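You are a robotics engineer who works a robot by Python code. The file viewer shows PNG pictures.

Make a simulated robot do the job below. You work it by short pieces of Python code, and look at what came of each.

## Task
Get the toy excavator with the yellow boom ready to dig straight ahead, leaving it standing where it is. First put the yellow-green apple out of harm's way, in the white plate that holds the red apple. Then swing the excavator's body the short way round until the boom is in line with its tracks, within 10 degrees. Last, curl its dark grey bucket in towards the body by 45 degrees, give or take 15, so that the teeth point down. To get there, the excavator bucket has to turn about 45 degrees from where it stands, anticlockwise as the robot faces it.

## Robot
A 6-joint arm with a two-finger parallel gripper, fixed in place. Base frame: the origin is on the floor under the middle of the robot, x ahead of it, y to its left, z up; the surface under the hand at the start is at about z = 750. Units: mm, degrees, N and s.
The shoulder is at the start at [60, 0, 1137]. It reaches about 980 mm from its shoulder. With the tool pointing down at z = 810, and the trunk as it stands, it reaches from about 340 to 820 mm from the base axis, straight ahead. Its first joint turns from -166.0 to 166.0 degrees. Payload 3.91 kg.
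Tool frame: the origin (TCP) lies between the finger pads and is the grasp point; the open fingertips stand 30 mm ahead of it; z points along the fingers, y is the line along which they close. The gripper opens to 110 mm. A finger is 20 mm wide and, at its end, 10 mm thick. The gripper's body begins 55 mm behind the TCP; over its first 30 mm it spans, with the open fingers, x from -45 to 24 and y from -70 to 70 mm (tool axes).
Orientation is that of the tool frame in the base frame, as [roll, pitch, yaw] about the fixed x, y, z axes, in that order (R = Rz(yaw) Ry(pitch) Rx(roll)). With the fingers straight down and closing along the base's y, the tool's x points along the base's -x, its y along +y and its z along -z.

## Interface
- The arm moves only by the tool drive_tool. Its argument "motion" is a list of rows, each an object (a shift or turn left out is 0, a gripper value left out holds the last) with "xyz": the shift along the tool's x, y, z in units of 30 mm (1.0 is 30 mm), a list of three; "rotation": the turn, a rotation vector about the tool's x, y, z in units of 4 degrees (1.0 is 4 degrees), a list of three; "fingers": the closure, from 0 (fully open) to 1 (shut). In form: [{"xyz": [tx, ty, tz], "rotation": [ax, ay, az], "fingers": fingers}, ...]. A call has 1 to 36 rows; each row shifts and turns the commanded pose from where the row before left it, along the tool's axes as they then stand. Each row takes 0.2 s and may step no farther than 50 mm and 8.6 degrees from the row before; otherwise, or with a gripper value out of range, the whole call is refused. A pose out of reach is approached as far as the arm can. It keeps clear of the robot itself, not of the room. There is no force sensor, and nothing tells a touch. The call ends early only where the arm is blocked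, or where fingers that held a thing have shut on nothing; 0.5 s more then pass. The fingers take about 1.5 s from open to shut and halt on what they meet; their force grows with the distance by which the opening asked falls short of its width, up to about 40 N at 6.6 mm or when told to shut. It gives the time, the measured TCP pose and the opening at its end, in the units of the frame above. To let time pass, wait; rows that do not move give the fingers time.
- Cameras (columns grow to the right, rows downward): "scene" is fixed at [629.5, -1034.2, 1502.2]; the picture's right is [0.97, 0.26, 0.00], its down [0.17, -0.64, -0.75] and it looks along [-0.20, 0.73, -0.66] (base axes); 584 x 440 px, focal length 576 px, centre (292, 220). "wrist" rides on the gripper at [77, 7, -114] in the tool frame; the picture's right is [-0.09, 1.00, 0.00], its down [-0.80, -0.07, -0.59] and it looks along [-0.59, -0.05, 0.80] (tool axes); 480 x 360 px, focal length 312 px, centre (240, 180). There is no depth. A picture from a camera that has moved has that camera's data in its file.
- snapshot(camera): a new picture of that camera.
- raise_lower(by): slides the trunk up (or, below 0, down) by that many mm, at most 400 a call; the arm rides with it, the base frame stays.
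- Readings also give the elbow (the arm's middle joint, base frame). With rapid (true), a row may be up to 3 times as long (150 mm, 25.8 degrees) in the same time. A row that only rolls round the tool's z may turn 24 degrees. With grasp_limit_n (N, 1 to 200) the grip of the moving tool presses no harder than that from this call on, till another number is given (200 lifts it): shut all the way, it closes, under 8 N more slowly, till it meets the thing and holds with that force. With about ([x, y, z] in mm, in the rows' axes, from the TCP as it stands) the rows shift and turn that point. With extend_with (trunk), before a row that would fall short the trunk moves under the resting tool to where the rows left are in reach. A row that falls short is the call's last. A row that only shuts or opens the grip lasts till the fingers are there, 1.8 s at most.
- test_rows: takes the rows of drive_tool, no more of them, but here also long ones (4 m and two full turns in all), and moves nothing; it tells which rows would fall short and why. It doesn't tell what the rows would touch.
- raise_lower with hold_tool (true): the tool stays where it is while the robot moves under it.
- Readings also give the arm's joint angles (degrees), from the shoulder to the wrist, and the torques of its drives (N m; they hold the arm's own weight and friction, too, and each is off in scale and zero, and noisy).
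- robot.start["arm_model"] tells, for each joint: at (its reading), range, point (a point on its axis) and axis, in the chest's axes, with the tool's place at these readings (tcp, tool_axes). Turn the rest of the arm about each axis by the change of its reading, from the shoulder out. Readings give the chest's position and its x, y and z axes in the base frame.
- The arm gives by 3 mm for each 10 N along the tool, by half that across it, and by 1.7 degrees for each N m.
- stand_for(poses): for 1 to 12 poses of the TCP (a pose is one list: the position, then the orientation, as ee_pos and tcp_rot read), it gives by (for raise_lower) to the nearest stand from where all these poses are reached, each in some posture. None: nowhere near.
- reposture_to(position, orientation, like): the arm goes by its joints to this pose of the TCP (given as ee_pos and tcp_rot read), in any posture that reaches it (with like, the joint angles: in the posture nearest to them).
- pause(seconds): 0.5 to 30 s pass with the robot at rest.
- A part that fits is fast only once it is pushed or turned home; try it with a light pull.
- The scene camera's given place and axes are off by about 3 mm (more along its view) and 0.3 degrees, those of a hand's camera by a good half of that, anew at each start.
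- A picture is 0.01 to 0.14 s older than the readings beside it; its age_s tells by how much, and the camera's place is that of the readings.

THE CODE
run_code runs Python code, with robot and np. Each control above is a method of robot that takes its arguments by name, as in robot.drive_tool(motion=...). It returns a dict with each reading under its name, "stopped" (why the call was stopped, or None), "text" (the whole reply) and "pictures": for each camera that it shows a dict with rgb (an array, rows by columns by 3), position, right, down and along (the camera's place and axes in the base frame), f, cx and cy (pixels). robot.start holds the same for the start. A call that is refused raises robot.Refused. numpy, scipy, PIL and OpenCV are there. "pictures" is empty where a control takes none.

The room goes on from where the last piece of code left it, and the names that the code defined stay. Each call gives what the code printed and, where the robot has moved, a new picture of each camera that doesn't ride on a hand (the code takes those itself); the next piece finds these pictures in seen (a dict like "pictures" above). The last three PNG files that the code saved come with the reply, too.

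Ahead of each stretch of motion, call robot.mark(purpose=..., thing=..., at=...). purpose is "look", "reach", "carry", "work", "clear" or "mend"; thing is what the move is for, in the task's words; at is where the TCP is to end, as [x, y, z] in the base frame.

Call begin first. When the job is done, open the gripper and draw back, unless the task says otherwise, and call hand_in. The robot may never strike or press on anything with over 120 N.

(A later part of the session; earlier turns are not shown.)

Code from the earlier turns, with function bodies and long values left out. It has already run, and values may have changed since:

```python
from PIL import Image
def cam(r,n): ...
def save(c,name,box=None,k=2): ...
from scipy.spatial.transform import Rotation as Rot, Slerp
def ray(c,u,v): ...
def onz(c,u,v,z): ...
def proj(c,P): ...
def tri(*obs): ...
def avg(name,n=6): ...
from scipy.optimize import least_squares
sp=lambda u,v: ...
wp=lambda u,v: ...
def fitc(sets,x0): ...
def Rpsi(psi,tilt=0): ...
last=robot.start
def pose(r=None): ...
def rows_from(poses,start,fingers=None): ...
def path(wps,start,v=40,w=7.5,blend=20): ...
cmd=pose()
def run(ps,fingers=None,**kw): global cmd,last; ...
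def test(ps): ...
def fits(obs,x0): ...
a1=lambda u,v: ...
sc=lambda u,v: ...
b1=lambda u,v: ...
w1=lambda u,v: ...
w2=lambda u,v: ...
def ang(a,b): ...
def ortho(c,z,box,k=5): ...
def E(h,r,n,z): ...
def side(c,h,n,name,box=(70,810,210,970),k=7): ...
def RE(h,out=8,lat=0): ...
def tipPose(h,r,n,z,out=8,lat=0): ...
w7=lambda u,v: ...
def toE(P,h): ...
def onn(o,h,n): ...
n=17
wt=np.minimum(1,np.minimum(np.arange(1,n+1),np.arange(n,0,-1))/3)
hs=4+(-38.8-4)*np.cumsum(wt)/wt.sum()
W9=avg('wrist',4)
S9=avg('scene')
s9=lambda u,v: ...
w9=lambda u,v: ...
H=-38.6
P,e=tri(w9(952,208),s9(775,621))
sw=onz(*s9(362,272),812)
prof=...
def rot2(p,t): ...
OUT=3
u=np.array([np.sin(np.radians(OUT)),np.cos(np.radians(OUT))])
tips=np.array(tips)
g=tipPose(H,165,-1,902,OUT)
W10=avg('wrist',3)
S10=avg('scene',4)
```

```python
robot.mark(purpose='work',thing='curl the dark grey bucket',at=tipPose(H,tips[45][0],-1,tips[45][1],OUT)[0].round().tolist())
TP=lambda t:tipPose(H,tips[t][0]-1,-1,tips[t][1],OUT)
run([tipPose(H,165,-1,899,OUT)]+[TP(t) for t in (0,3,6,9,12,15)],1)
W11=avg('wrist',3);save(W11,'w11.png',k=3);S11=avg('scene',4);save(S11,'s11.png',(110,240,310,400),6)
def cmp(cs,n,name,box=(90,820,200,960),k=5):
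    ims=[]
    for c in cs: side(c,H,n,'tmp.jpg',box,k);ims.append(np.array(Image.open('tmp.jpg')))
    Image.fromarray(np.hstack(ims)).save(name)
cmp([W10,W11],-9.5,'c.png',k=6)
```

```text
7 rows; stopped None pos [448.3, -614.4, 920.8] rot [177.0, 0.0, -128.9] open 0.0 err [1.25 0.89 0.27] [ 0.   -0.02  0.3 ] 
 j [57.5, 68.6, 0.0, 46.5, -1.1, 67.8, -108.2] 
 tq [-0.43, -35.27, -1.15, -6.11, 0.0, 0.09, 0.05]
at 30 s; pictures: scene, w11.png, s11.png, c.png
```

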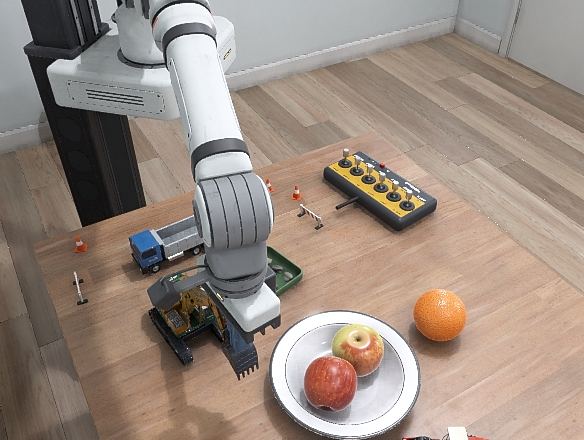

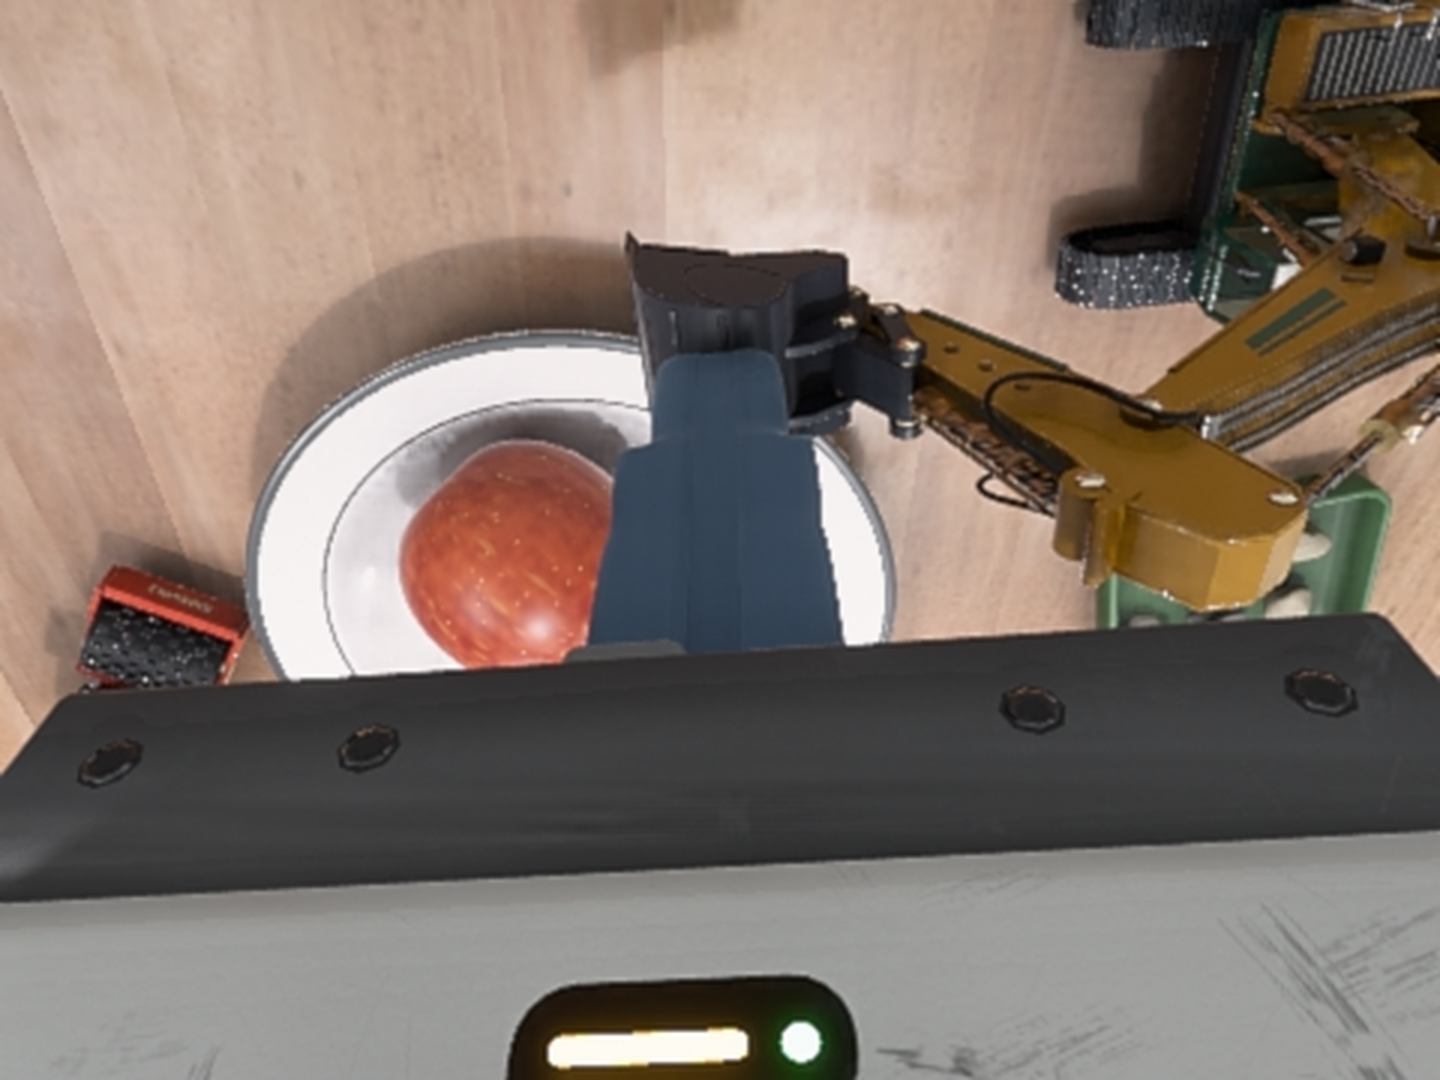

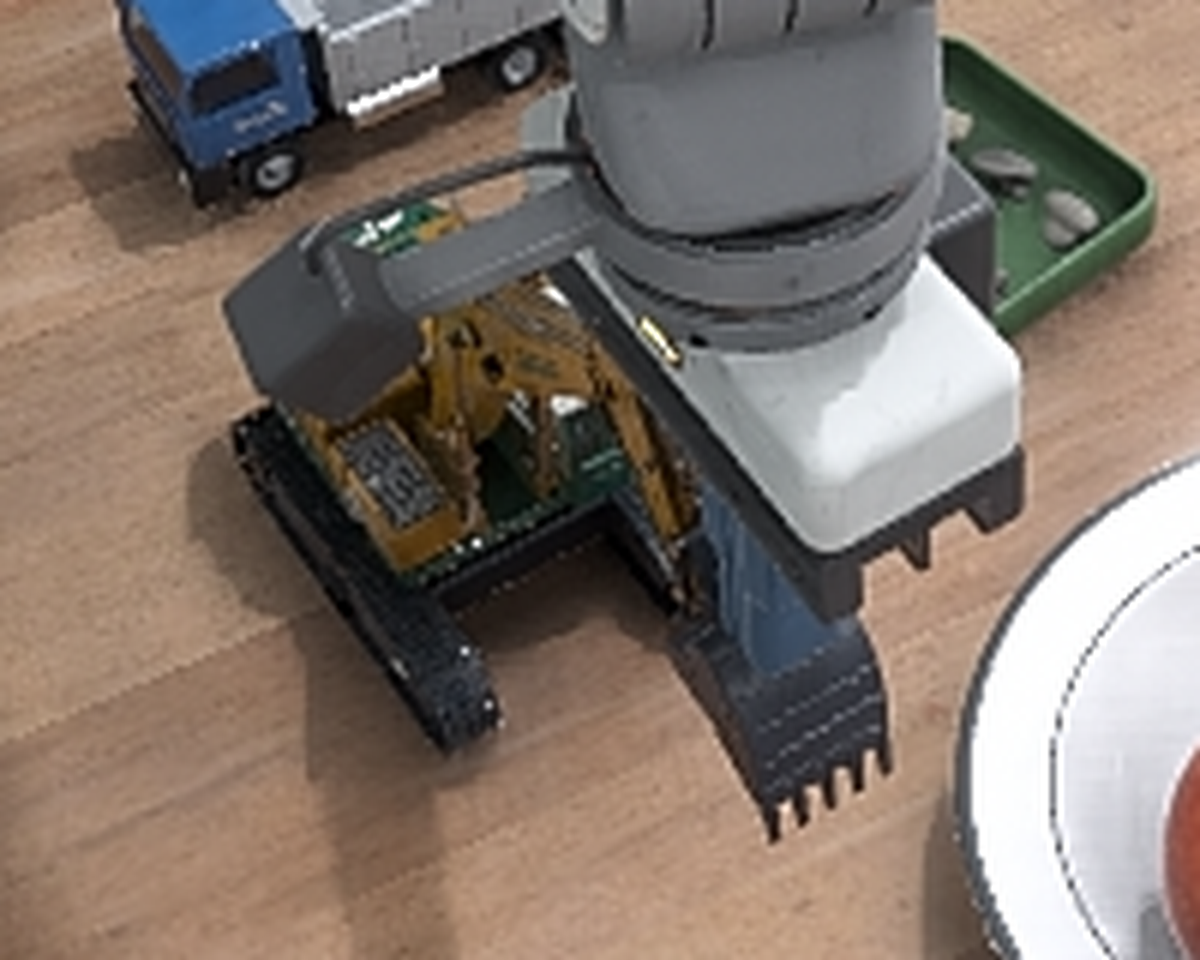

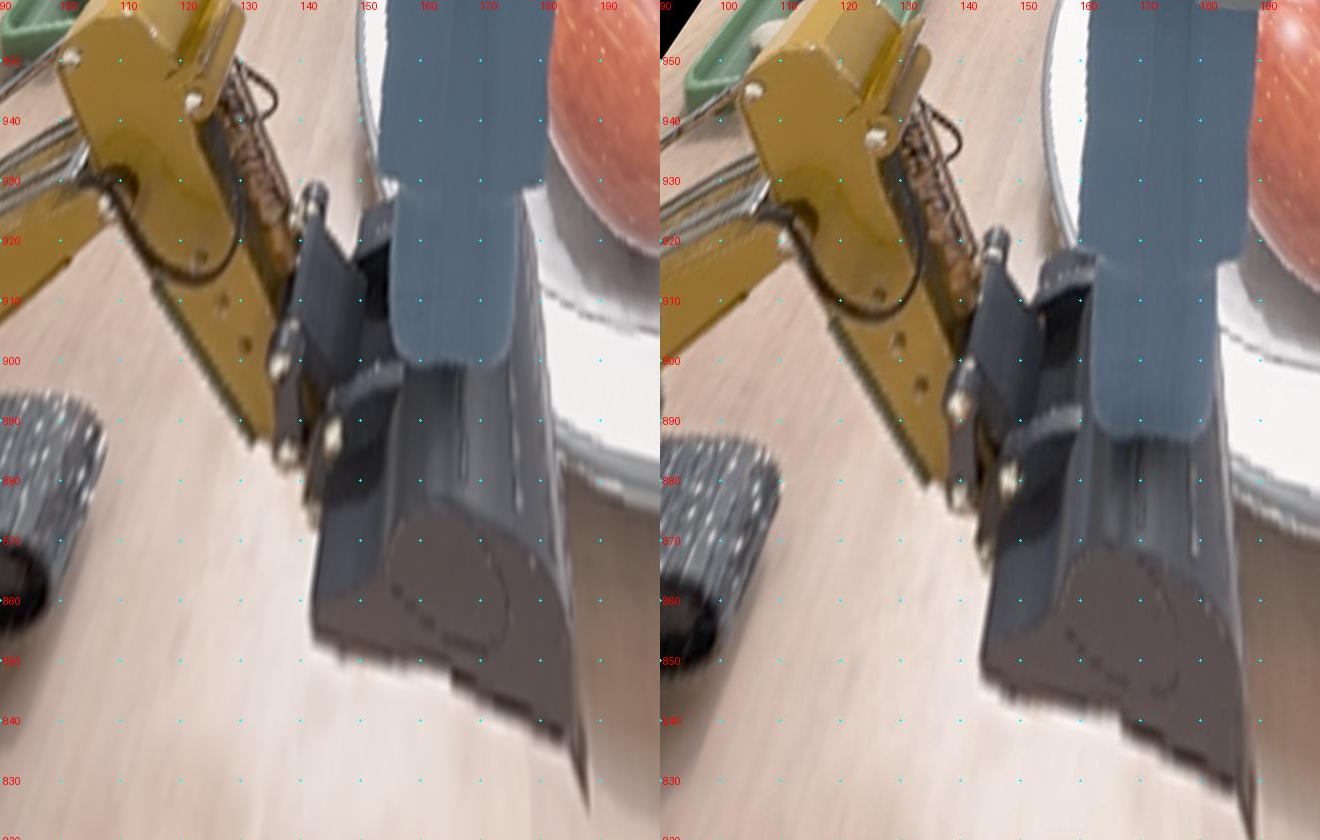

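```python
def RG(a): return Rot.from_euler('z',H,degrees=True)*Rot.from_euler('y',a,degrees=True)*Rpsi(0)
NC=-1.0
def GP(rz,a):
    R=RG(a);return E(H,rz[0],NC,rz[1])-R.apply([0,0,30]),R
P0=np.array([142.5,874]);P1=np.array([144.8,868.2])
stick=np.array([(-20,73),(-17,69),(-30,80),(-36,81),(-43,78),(-12,55),(-3,26),(-70,55)])
def clear(tip,a,rot=0):
    u=np.array([np.sin(np.radians(a)),np.cos(np.radians(a))]);w=np.array([-u[1],u[0]]);d=rot2(stick,rot)-tip
    return np.stack([d@u,d@w],1).round().tolist()
g1=np.array([33,-1.5]);a1_=-13
print(clear(g1,a1_,2.5));g2=np.array([33,-11.]);a2_=-12;print(clear(g2,a2_))
uu=lambda a:np.array([np.sin(np.radians(a)),np.cos(np.radians(a))])
def mid(r,z,psi,out):
    R=Rot.from_euler('z',H,degrees=True)*Rot.from_euler('y',out,degrees=True)*Rpsi(psi);return E(H,r,NC,z)-R.apply([0,0,30]),R
pre=GP(P1+g1+[0,32],-9)
ps=path([mid(173,906,86,3),mid(184,914,50,0),mid(182,910,12,-5),pre],cmd,v=12,w=8,blend=4)
print(len(ps));test(ps+[GP(P1+g1,a1_),GP(P0+rot2(g1,22),a1_+22),GP(P0+g2,a2_),GP(P0+rot2(g2,24),a2_+24)])
test(ps+[GP(P1+g1,a1_),GP(P0+rot2(g1,22),a1_+22),GP(P0+rot2(g1,42),a1_+42)])
```

```text
[[85.0, 32.0], [80.0, 30.0], [94.0, 39.0], [97.0, 45.0], [96.0, 52.0], [65.0, 29.0], [35.0, 28.0], [81.0, 85.0]]
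[[93.0, 34.0], [89.0, 32.0], [102.0, 43.0], [104.0, 48.0], [103.0, 56.0], [74.0, 30.0], [44.0, 28.0], [86.0, 87.0]]
15
every row is in reach
would fall short: row 18 (row 18: the arm is stretched; short by 12.0 mm and 17.0 degrees; no clear posture reaches the last pose from here; with extend_with the robot looks for a place from which the rows are in reach)
at 30 s; pictures: scene
```

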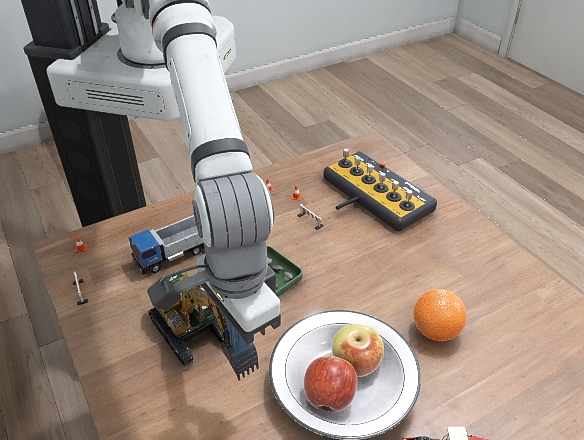

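```python
robot.mark(purpose='reach',thing='dark grey bucket',at=GP(P1+g1,a1_)[0].round().tolist())
run(ps,[1,1,1]+[0.5]*(len(ps)-3),grasp_limit_n=20)
W12=avg('wrist',3);save(W12,'w12.png',k=3);S12=avg('scene',4);save(S12,'s12.png',(110,220,310,400),6)
```

```text
15 rows; stopped None pos [448.9, -615.8, 930.4] rot [-179.7, 9.1, 141.5] open 55.2 err [ 1.24 -0.02  2.07] [ 0.28 -0.1  -0.1 ] 
 j [58.5, 60.4, 0.0, 62.7, 3.9, 48.3, -22.3] 
 tq [-0.38, -33.8, -1.16, -6.23, -0.02, -0.14, -0.04]
at 34 s; pictures: scene, w12.png, s12.png
```

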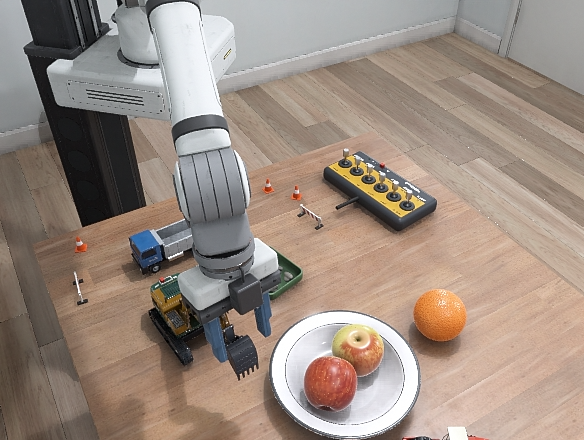

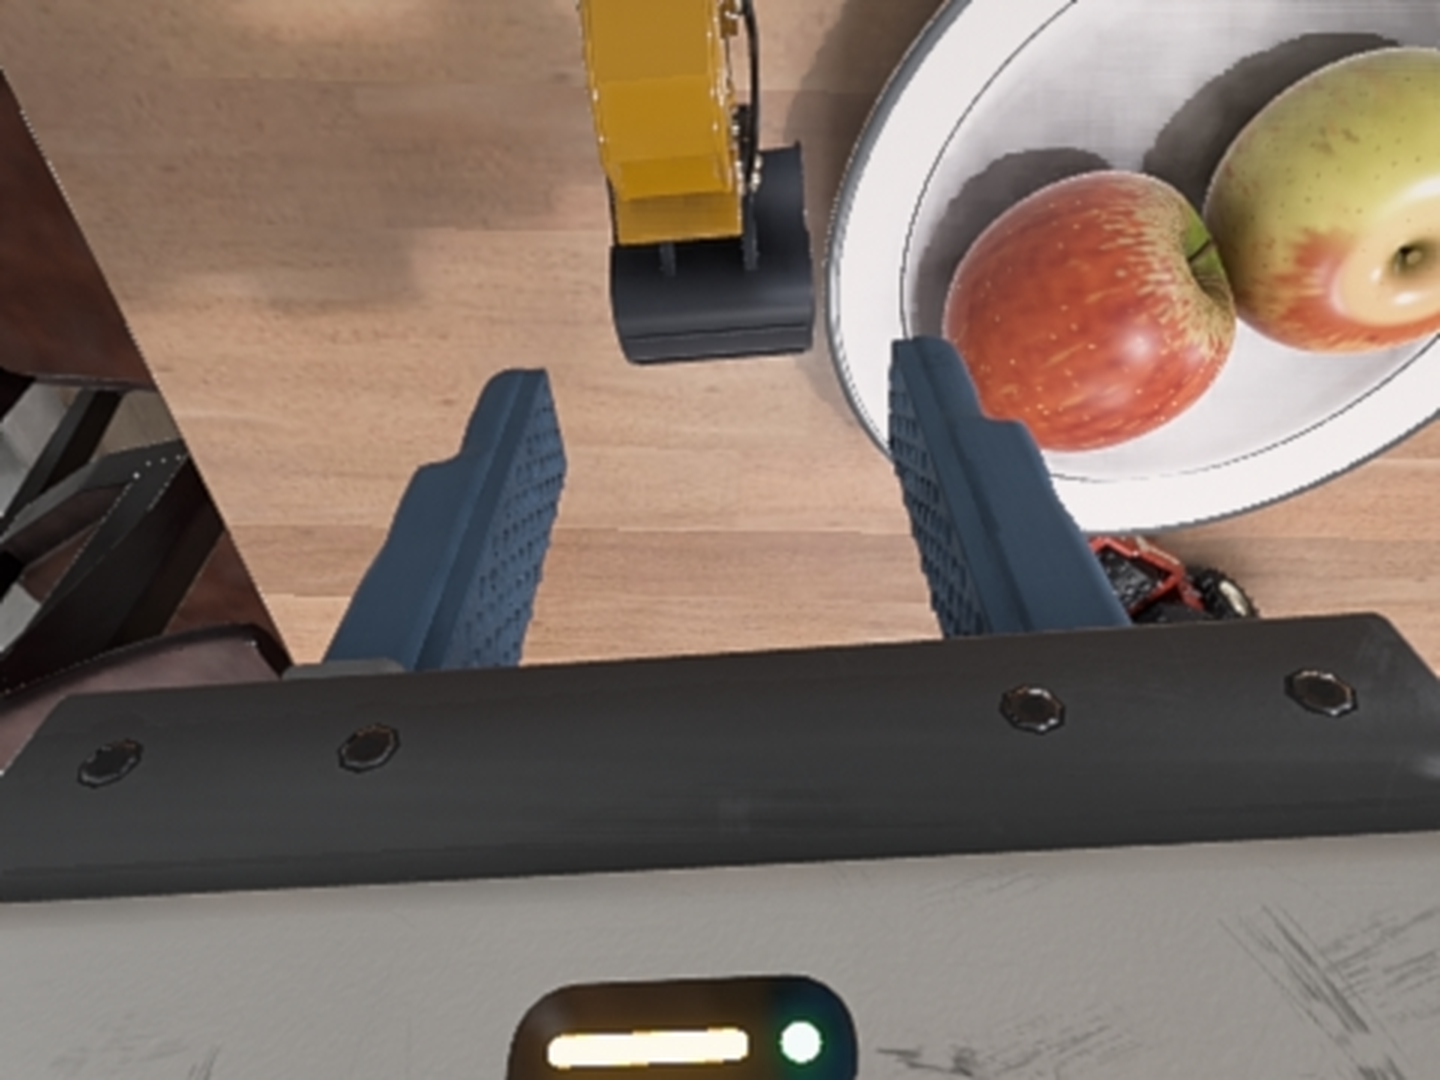

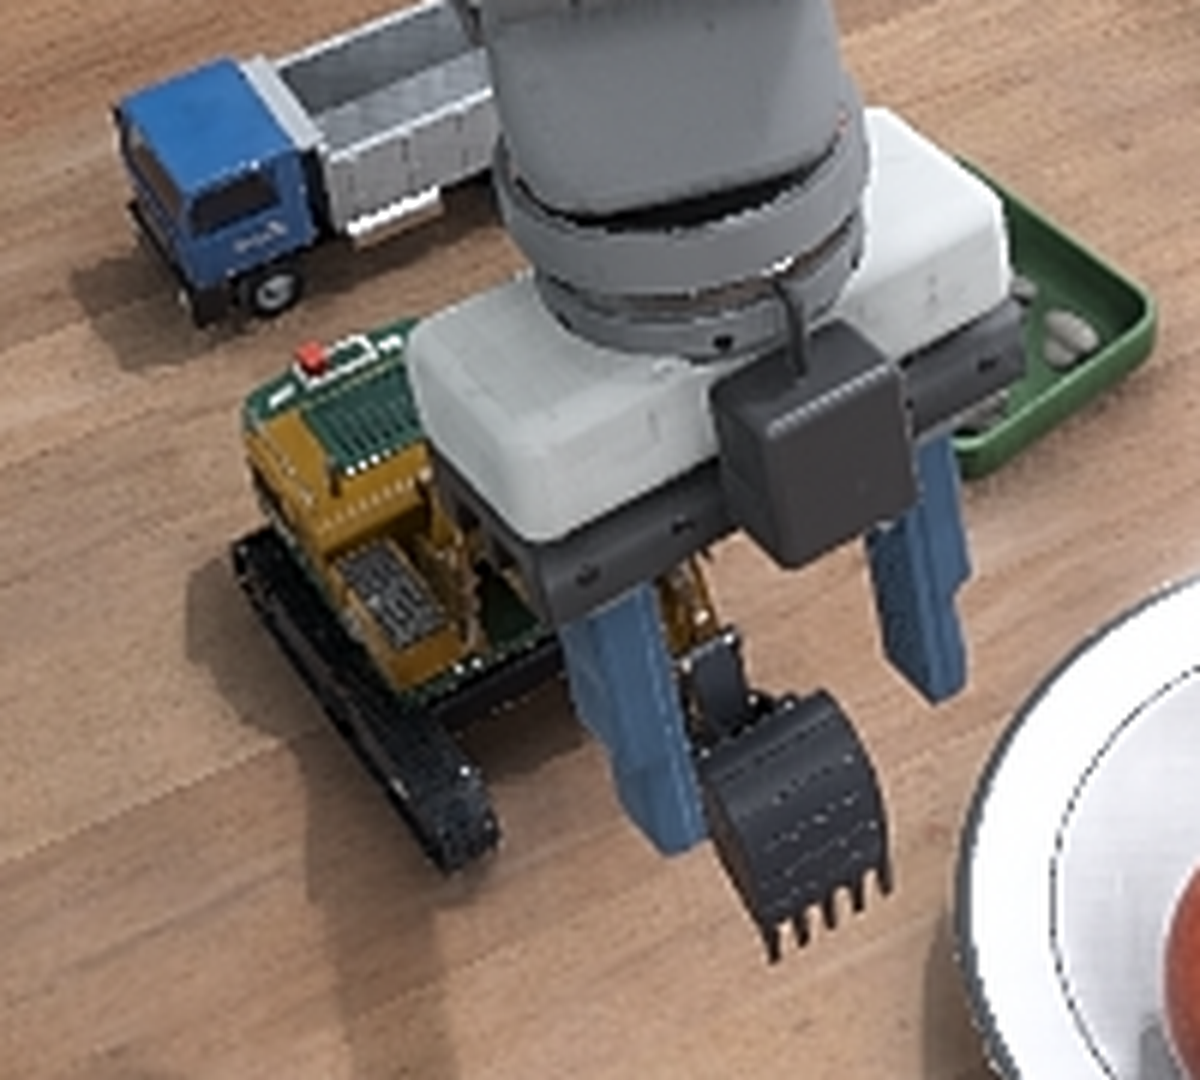

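```python
w12=lambda u,v:(W12,u/3,v/3)
A=toE(onz(*w12(620,338),890),H);B=toE(onz(*w12(812,323),890),H);print(A,B,(A+B)/2,ang(A,B)-90)
A=toE(onz(*w12(632,364),887),H);B=toE(onz(*w12(806,350),887),H);print(A,B,(A+B)/2,ang(A,B)-90)
A=toE(onz(*w12(617,245),939),H);B=toE(onz(*w12(742,236),939),H);print('lug',A,B)
print(toE(pose()[0]+pose()[1].apply([0,0,30]),H))
```

```text
[169.47 -17.69 890.  ] [169.59  15.75 890.  ] [169.53  -0.97 890.  ] -0.19871848938900882
[177.11 -16.93 887.  ] [177.07  14.78 887.  ] [177.09  -1.08 887.  ] 0.060575312158391625
lug [126.56  -7.78 939.  ] [126.76   5.32 939.  ]
[178.83  -0.39 900.78]
at 34 s; pictures: none, as the robot has not moved
```

```python
ps=path([GP(P1+g1,a1_)],cmd,v=9,w=3)
run(ps+[ps[-1]],[0.5,0.5]+[0.58]*(len(ps)-2)+[1],grasp_limit_n=20)
W13=avg('wrist',3);save(W13,'w13.png',k=3);S13=avg('scene',4);save(S13,'s13.png',(110,220,310,400),6)
print(toE(pose()[0]+pose()[1].apply([0,0,30]),H))
```

```text
7 rows; stopped None pos [447.7, -614.3, 896.2] rot [179.9, 12.9, 141.4] open 32.9 err [1.64 0.2  0.27] [-0.1  0.1  0. ] 
 j [59.1, 61.4, 0.0, 66.9, 7.1, 39.9, -25.4] 
 tq [-0.5, -35.88, -1.33, -6.07, 0.12, -0.66, -0.06]
[178.91   0.23 866.96]
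at 37 s; pictures: scene, w13.png, s13.png
```

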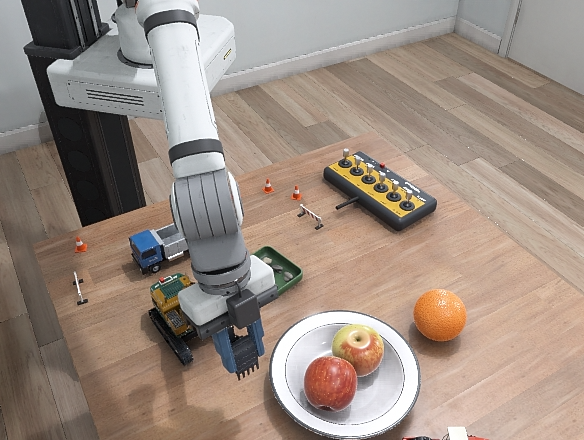

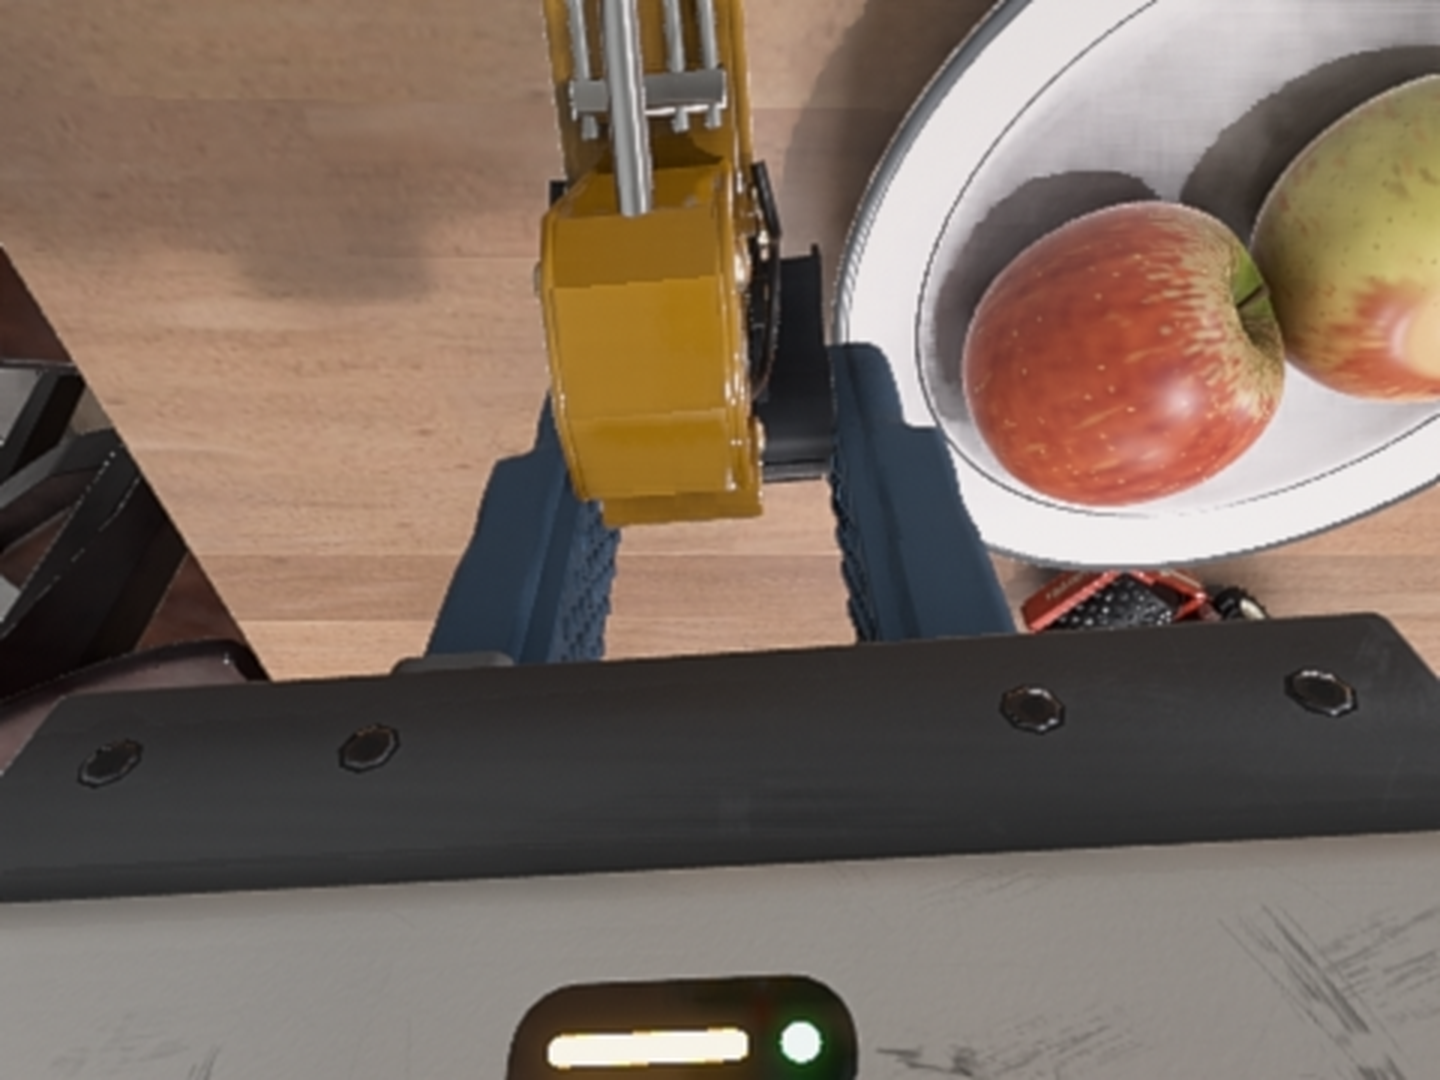

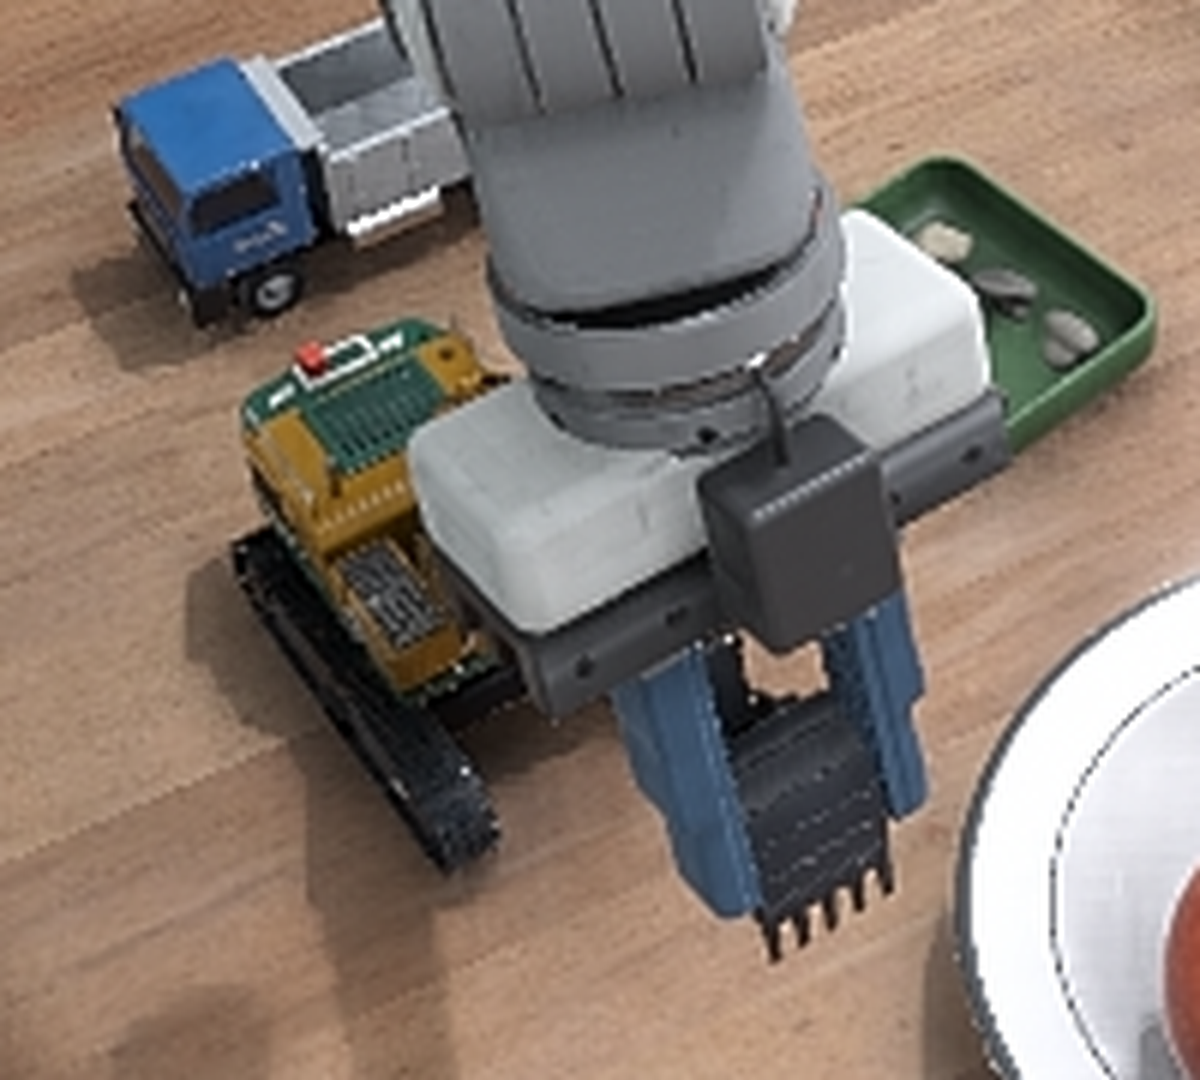

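```python
def S1(t): return GP(P1+(P0-P1)*t/23+rot2(g1+[1,0],t)-[1,0],a1_+t)
robot.mark(purpose='work',thing='curl the dark grey bucket',at=S1(23)[0].round().tolist())
run([S1(t) for t in (1,2.5,4.5,6.5,8,9)],1)
W14=avg('wrist',3);save(W14,'w14.png',k=3);S14=avg('scene',4);save(S14,'s14.png',(110,220,310,400),6)
print(toE(pose()[0]+pose()[1].apply([0,0,30]),H))
```

```text
6 rows; stopped None pos [450.0, -616.6, 893.5] rot [-180.0, 3.9, 141.4] open 32.7 err [ 1.52 -0.17 -0.1 ] [ 0.   0.1 -0. ] 
 j [58.1, 66.4, 0.0, 55.7, 1.7, 54.2, -20.5] 
 tq [-0.4, -35.79, -1.22, -6.19, -0.2, 0.25, 0.07]
[177.49  -0.18 863.57]
at 39 s; pictures: scene, w14.png, s14.png
```

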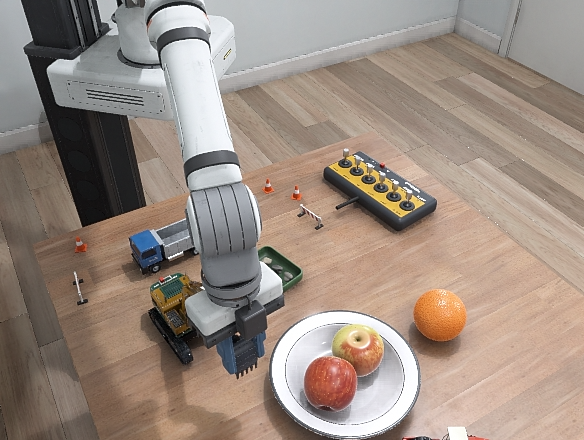

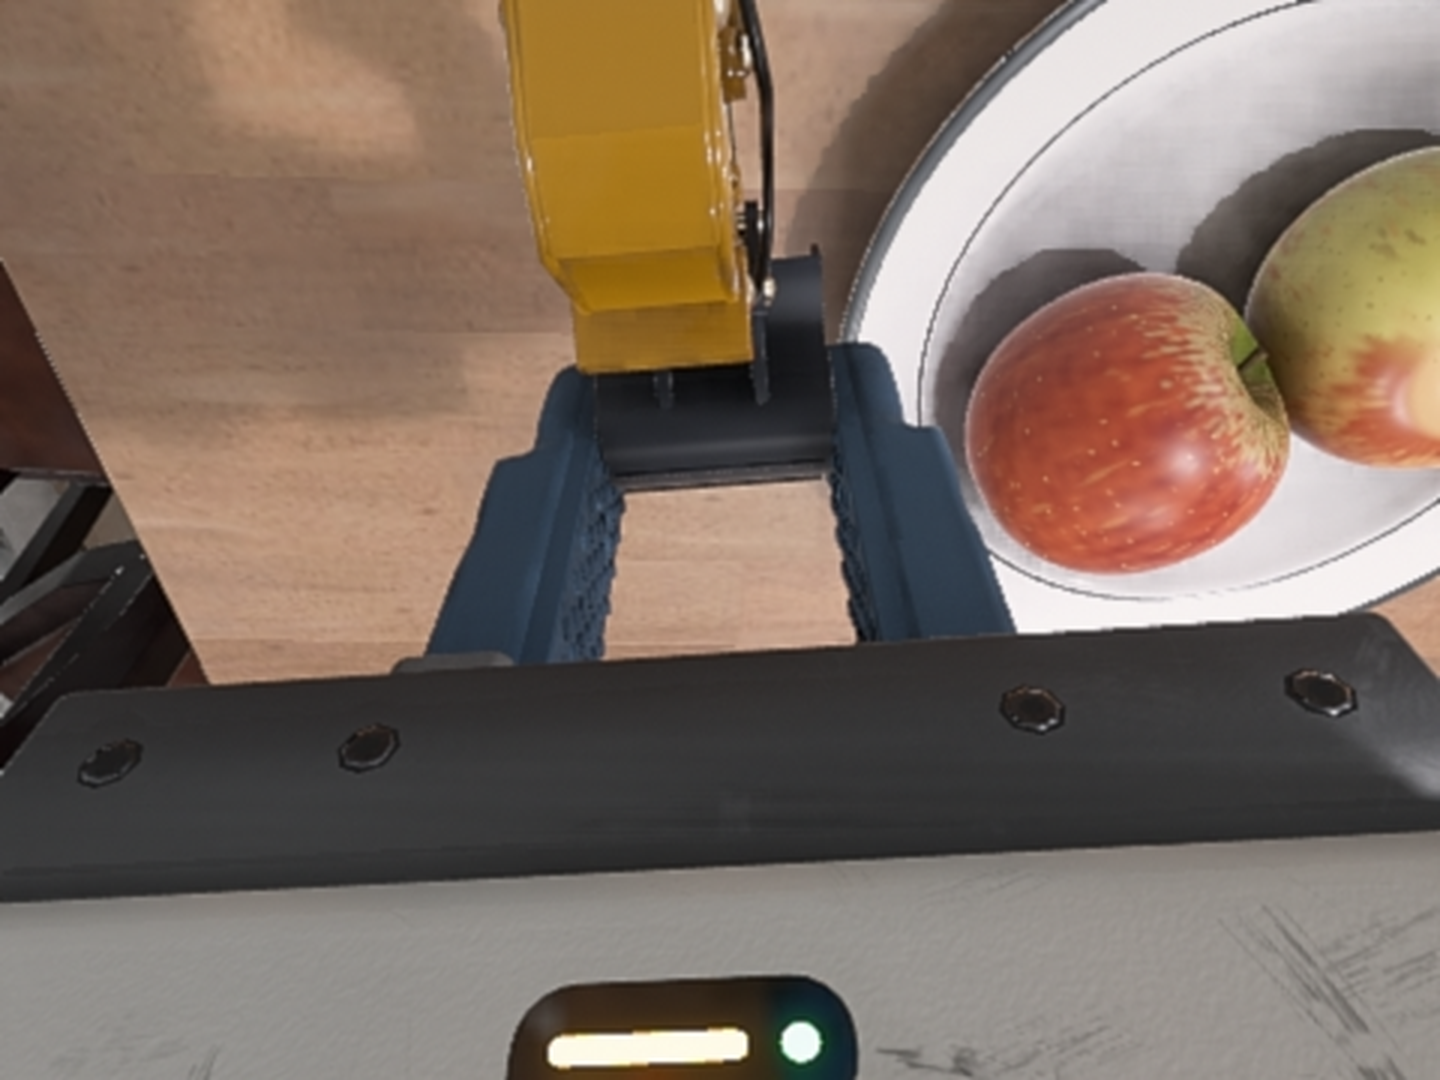

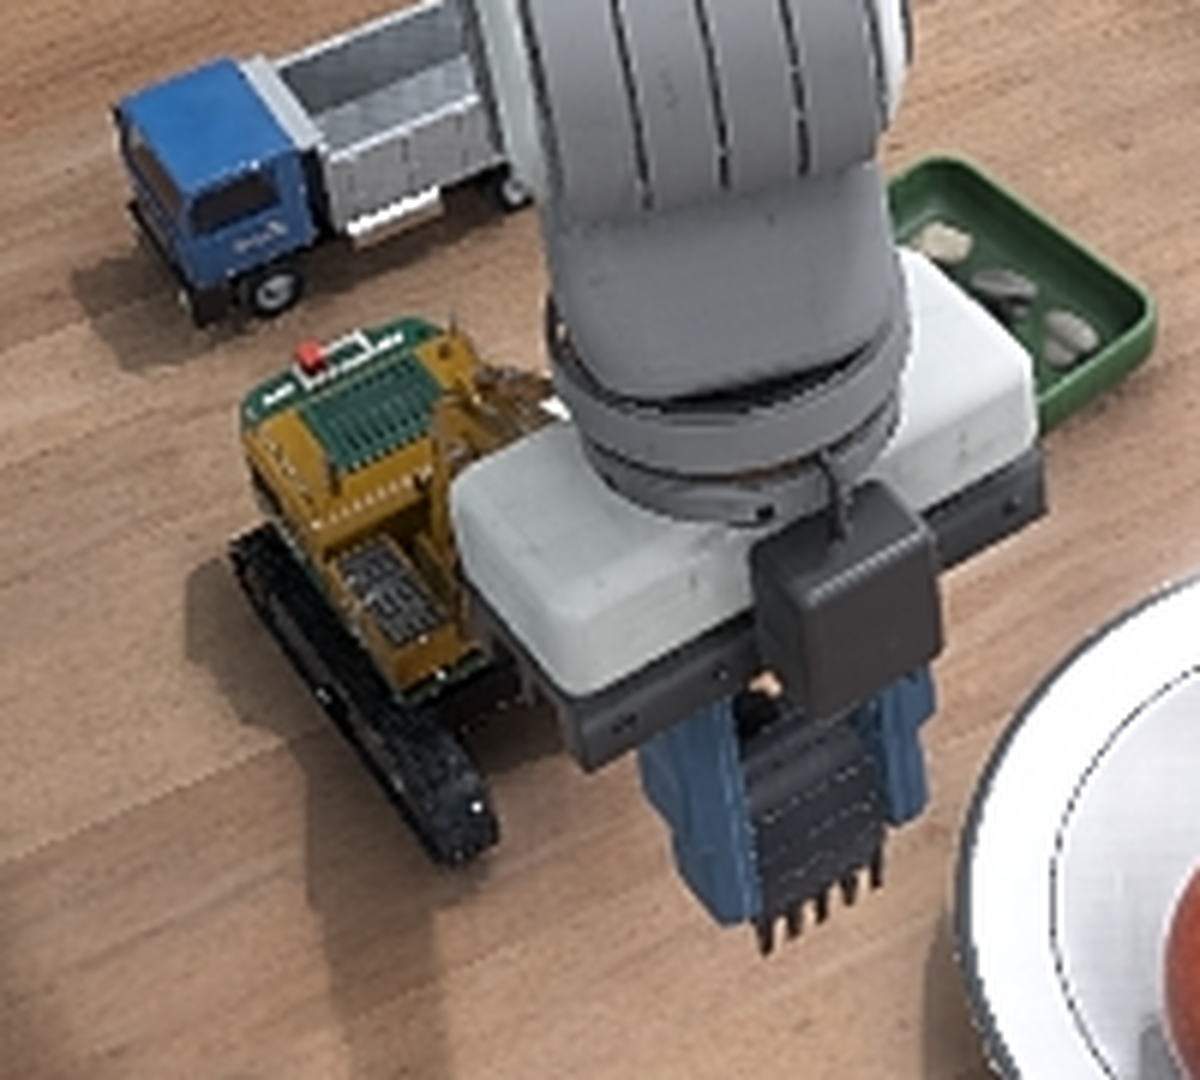

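```python
def wid(c,a,b,w):
    f=lambda z:np.linalg.norm(onz(c,a[0]/3,a[1]/3,z)-onz(c,b[0]/3,b[1]/3,z))-w
    z=least_squares(lambda z:[f(z[0])],[930]).x[0];return toE((onz(c,a[0]/3,a[1]/3,z)+onz(c,b[0]/3,b[1]/3,z))/2,H)
print('lug',wid(W12,(617,245),(742,236),13.1),wid(W13,(606,528),(762,516),13.1),wid(W14,(580,374),(753,360),13.1))
Pm=P1+(P0-P1)*9/23;P2=np.array([144.3,868.0])
def S1b(t): return GP(Pm+(P2-Pm)*min(1,(t-9)/8)+rot2(g1+[1,0],t)-[1,0],a1_+t)
robot.mark(purpose='work',thing='curl the dark grey bucket',at=S1b(22.5)[0].round().tolist())
ps=[S1b(t) for t in (10,12,14,16,18,20,21.5,22.5)];test(ps)
run(ps,1)
W15=avg('wrist',3);save(W15,'w15.png',k=3);S15=avg('scene',4);save(S15,'s15.png',(110,220,310,400),6)
print(toE(pose()[0]+pose()[1].apply([0,0,30]),H))
```

```text
lug [126.66  -1.23 938.99] [128.75  -1.53 939.28] [124.79   0.07 939.62]
every row is in reach
8 rows; stopped None pos [453.6, -618.5, 884.0] rot [-179.9, -9.7, 141.5] open 32.7 err [1.26 1.01 0.81] [ 0.12  0.2  -0.1 ] 
 j [56.7, 81.1, 0.0, 26.3, -3.0, 81.7, -17.5] 
 tq [-0.33, -37.79, -1.28, -5.97, -0.22, 0.41, 0.17]
[174.39   0.52 854.43]
at 41 s; pictures: scene, w15.png, s15.png
```

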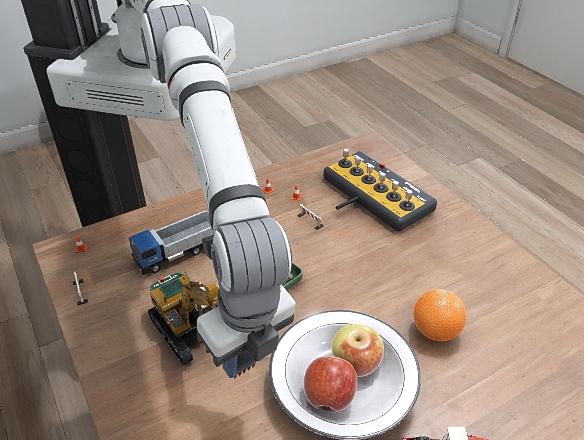

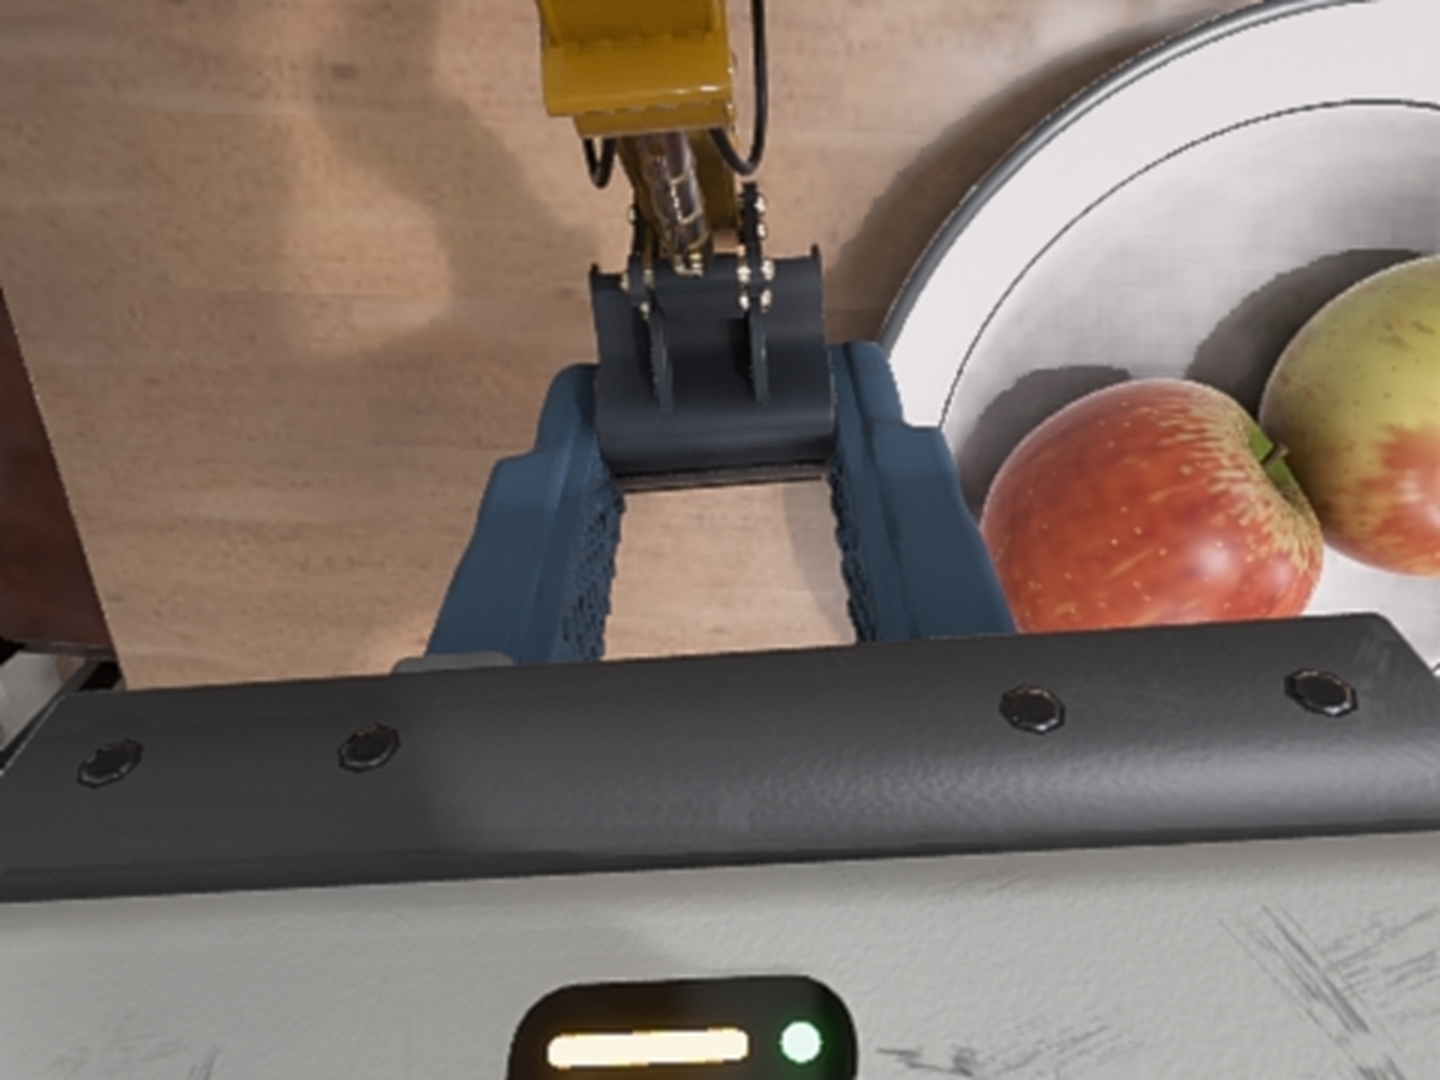

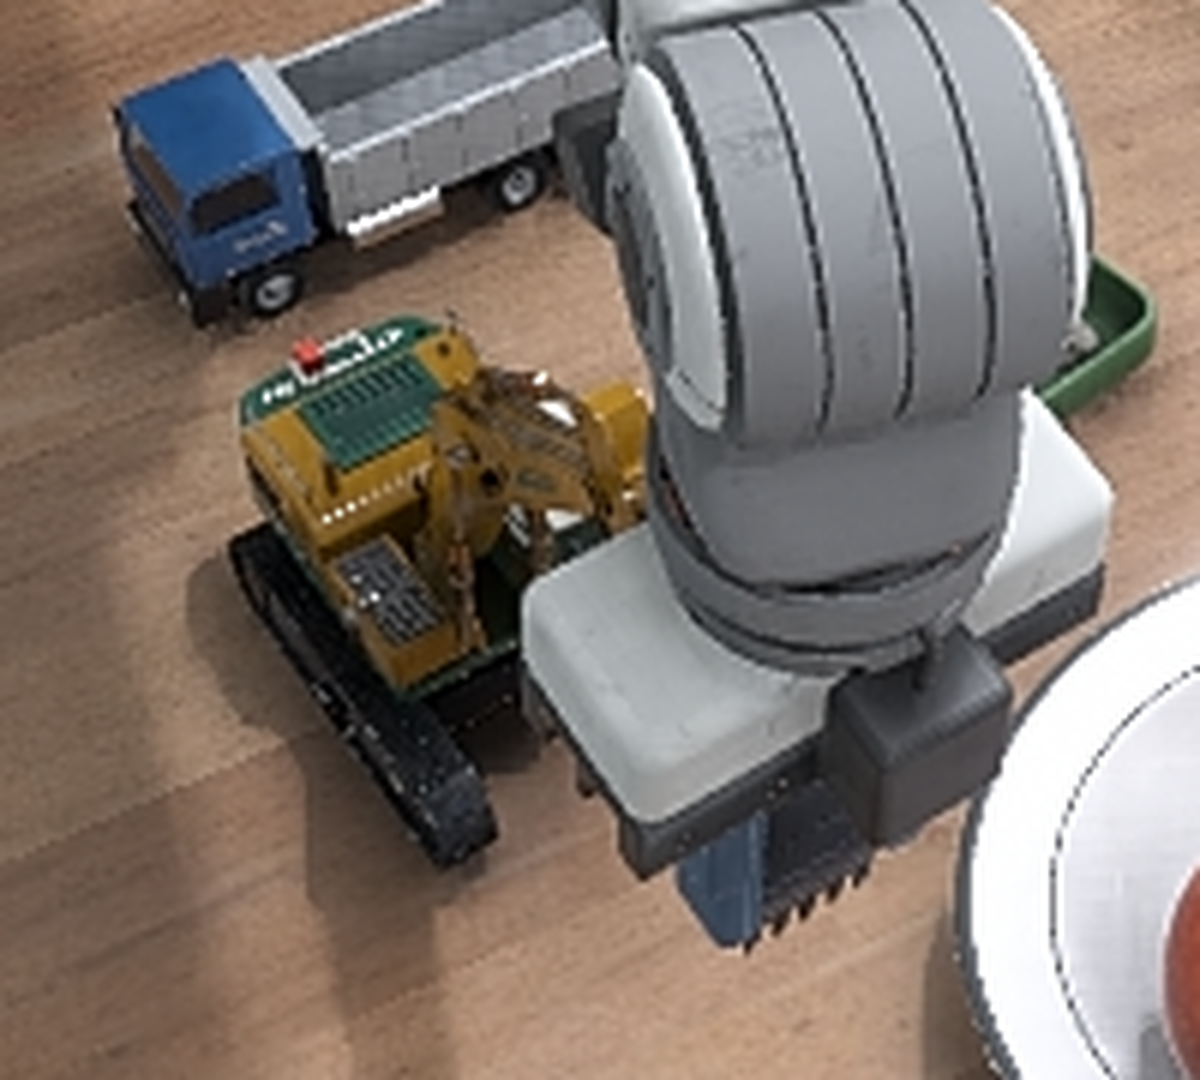

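```python
print('lug',wid(W15,(547,116),(731,99),13.1))
g2=np.array([32,-13.5]);a2_=-12
robot.mark(purpose='reach',thing='dark grey bucket',at=GP(P2+g2,a2_)[0].round().tolist())
ps=path([GP(P2+g2,a2_)],cmd,v=9,w=4)
def S2(t): return GP(P2+rot2(g2+[1,0],t)-[1,0],a2_+t)
test(ps+[S2(10),S2(23)])
run([cmd]+ps+[ps[-1]],[0.58]*(len(ps)+1)+[1],grasp_limit_n=20)
W16=avg('wrist',3);save(W16,'w16.png',k=3);S16=avg('scene',4);save(S16,'s16.png',(110,220,310,400),6)
print(toE(pose()[0]+pose()[1].apply([0,0,30]),H))
```

```text
lug [124.51  -0.09 937.43]
every row is in reach
10 rows; stopped None pos [446.0, -614.0, 884.8] rot [-179.8, 11.8, 141.4] open 33.1 err [ 0.72 -0.12  0.96] [ 0.2  0.2 -0. ] 
 j [58.9, 62.7, 0.0, 66.0, 6.2, 40.4, -24.7] 
 tq [-0.87, -36.07, -0.9, -6.16, 0.04, -0.55, 0.03]
[176.83  -0.75 855.43]
at 44 s; pictures: scene, w16.png, s16.png
```

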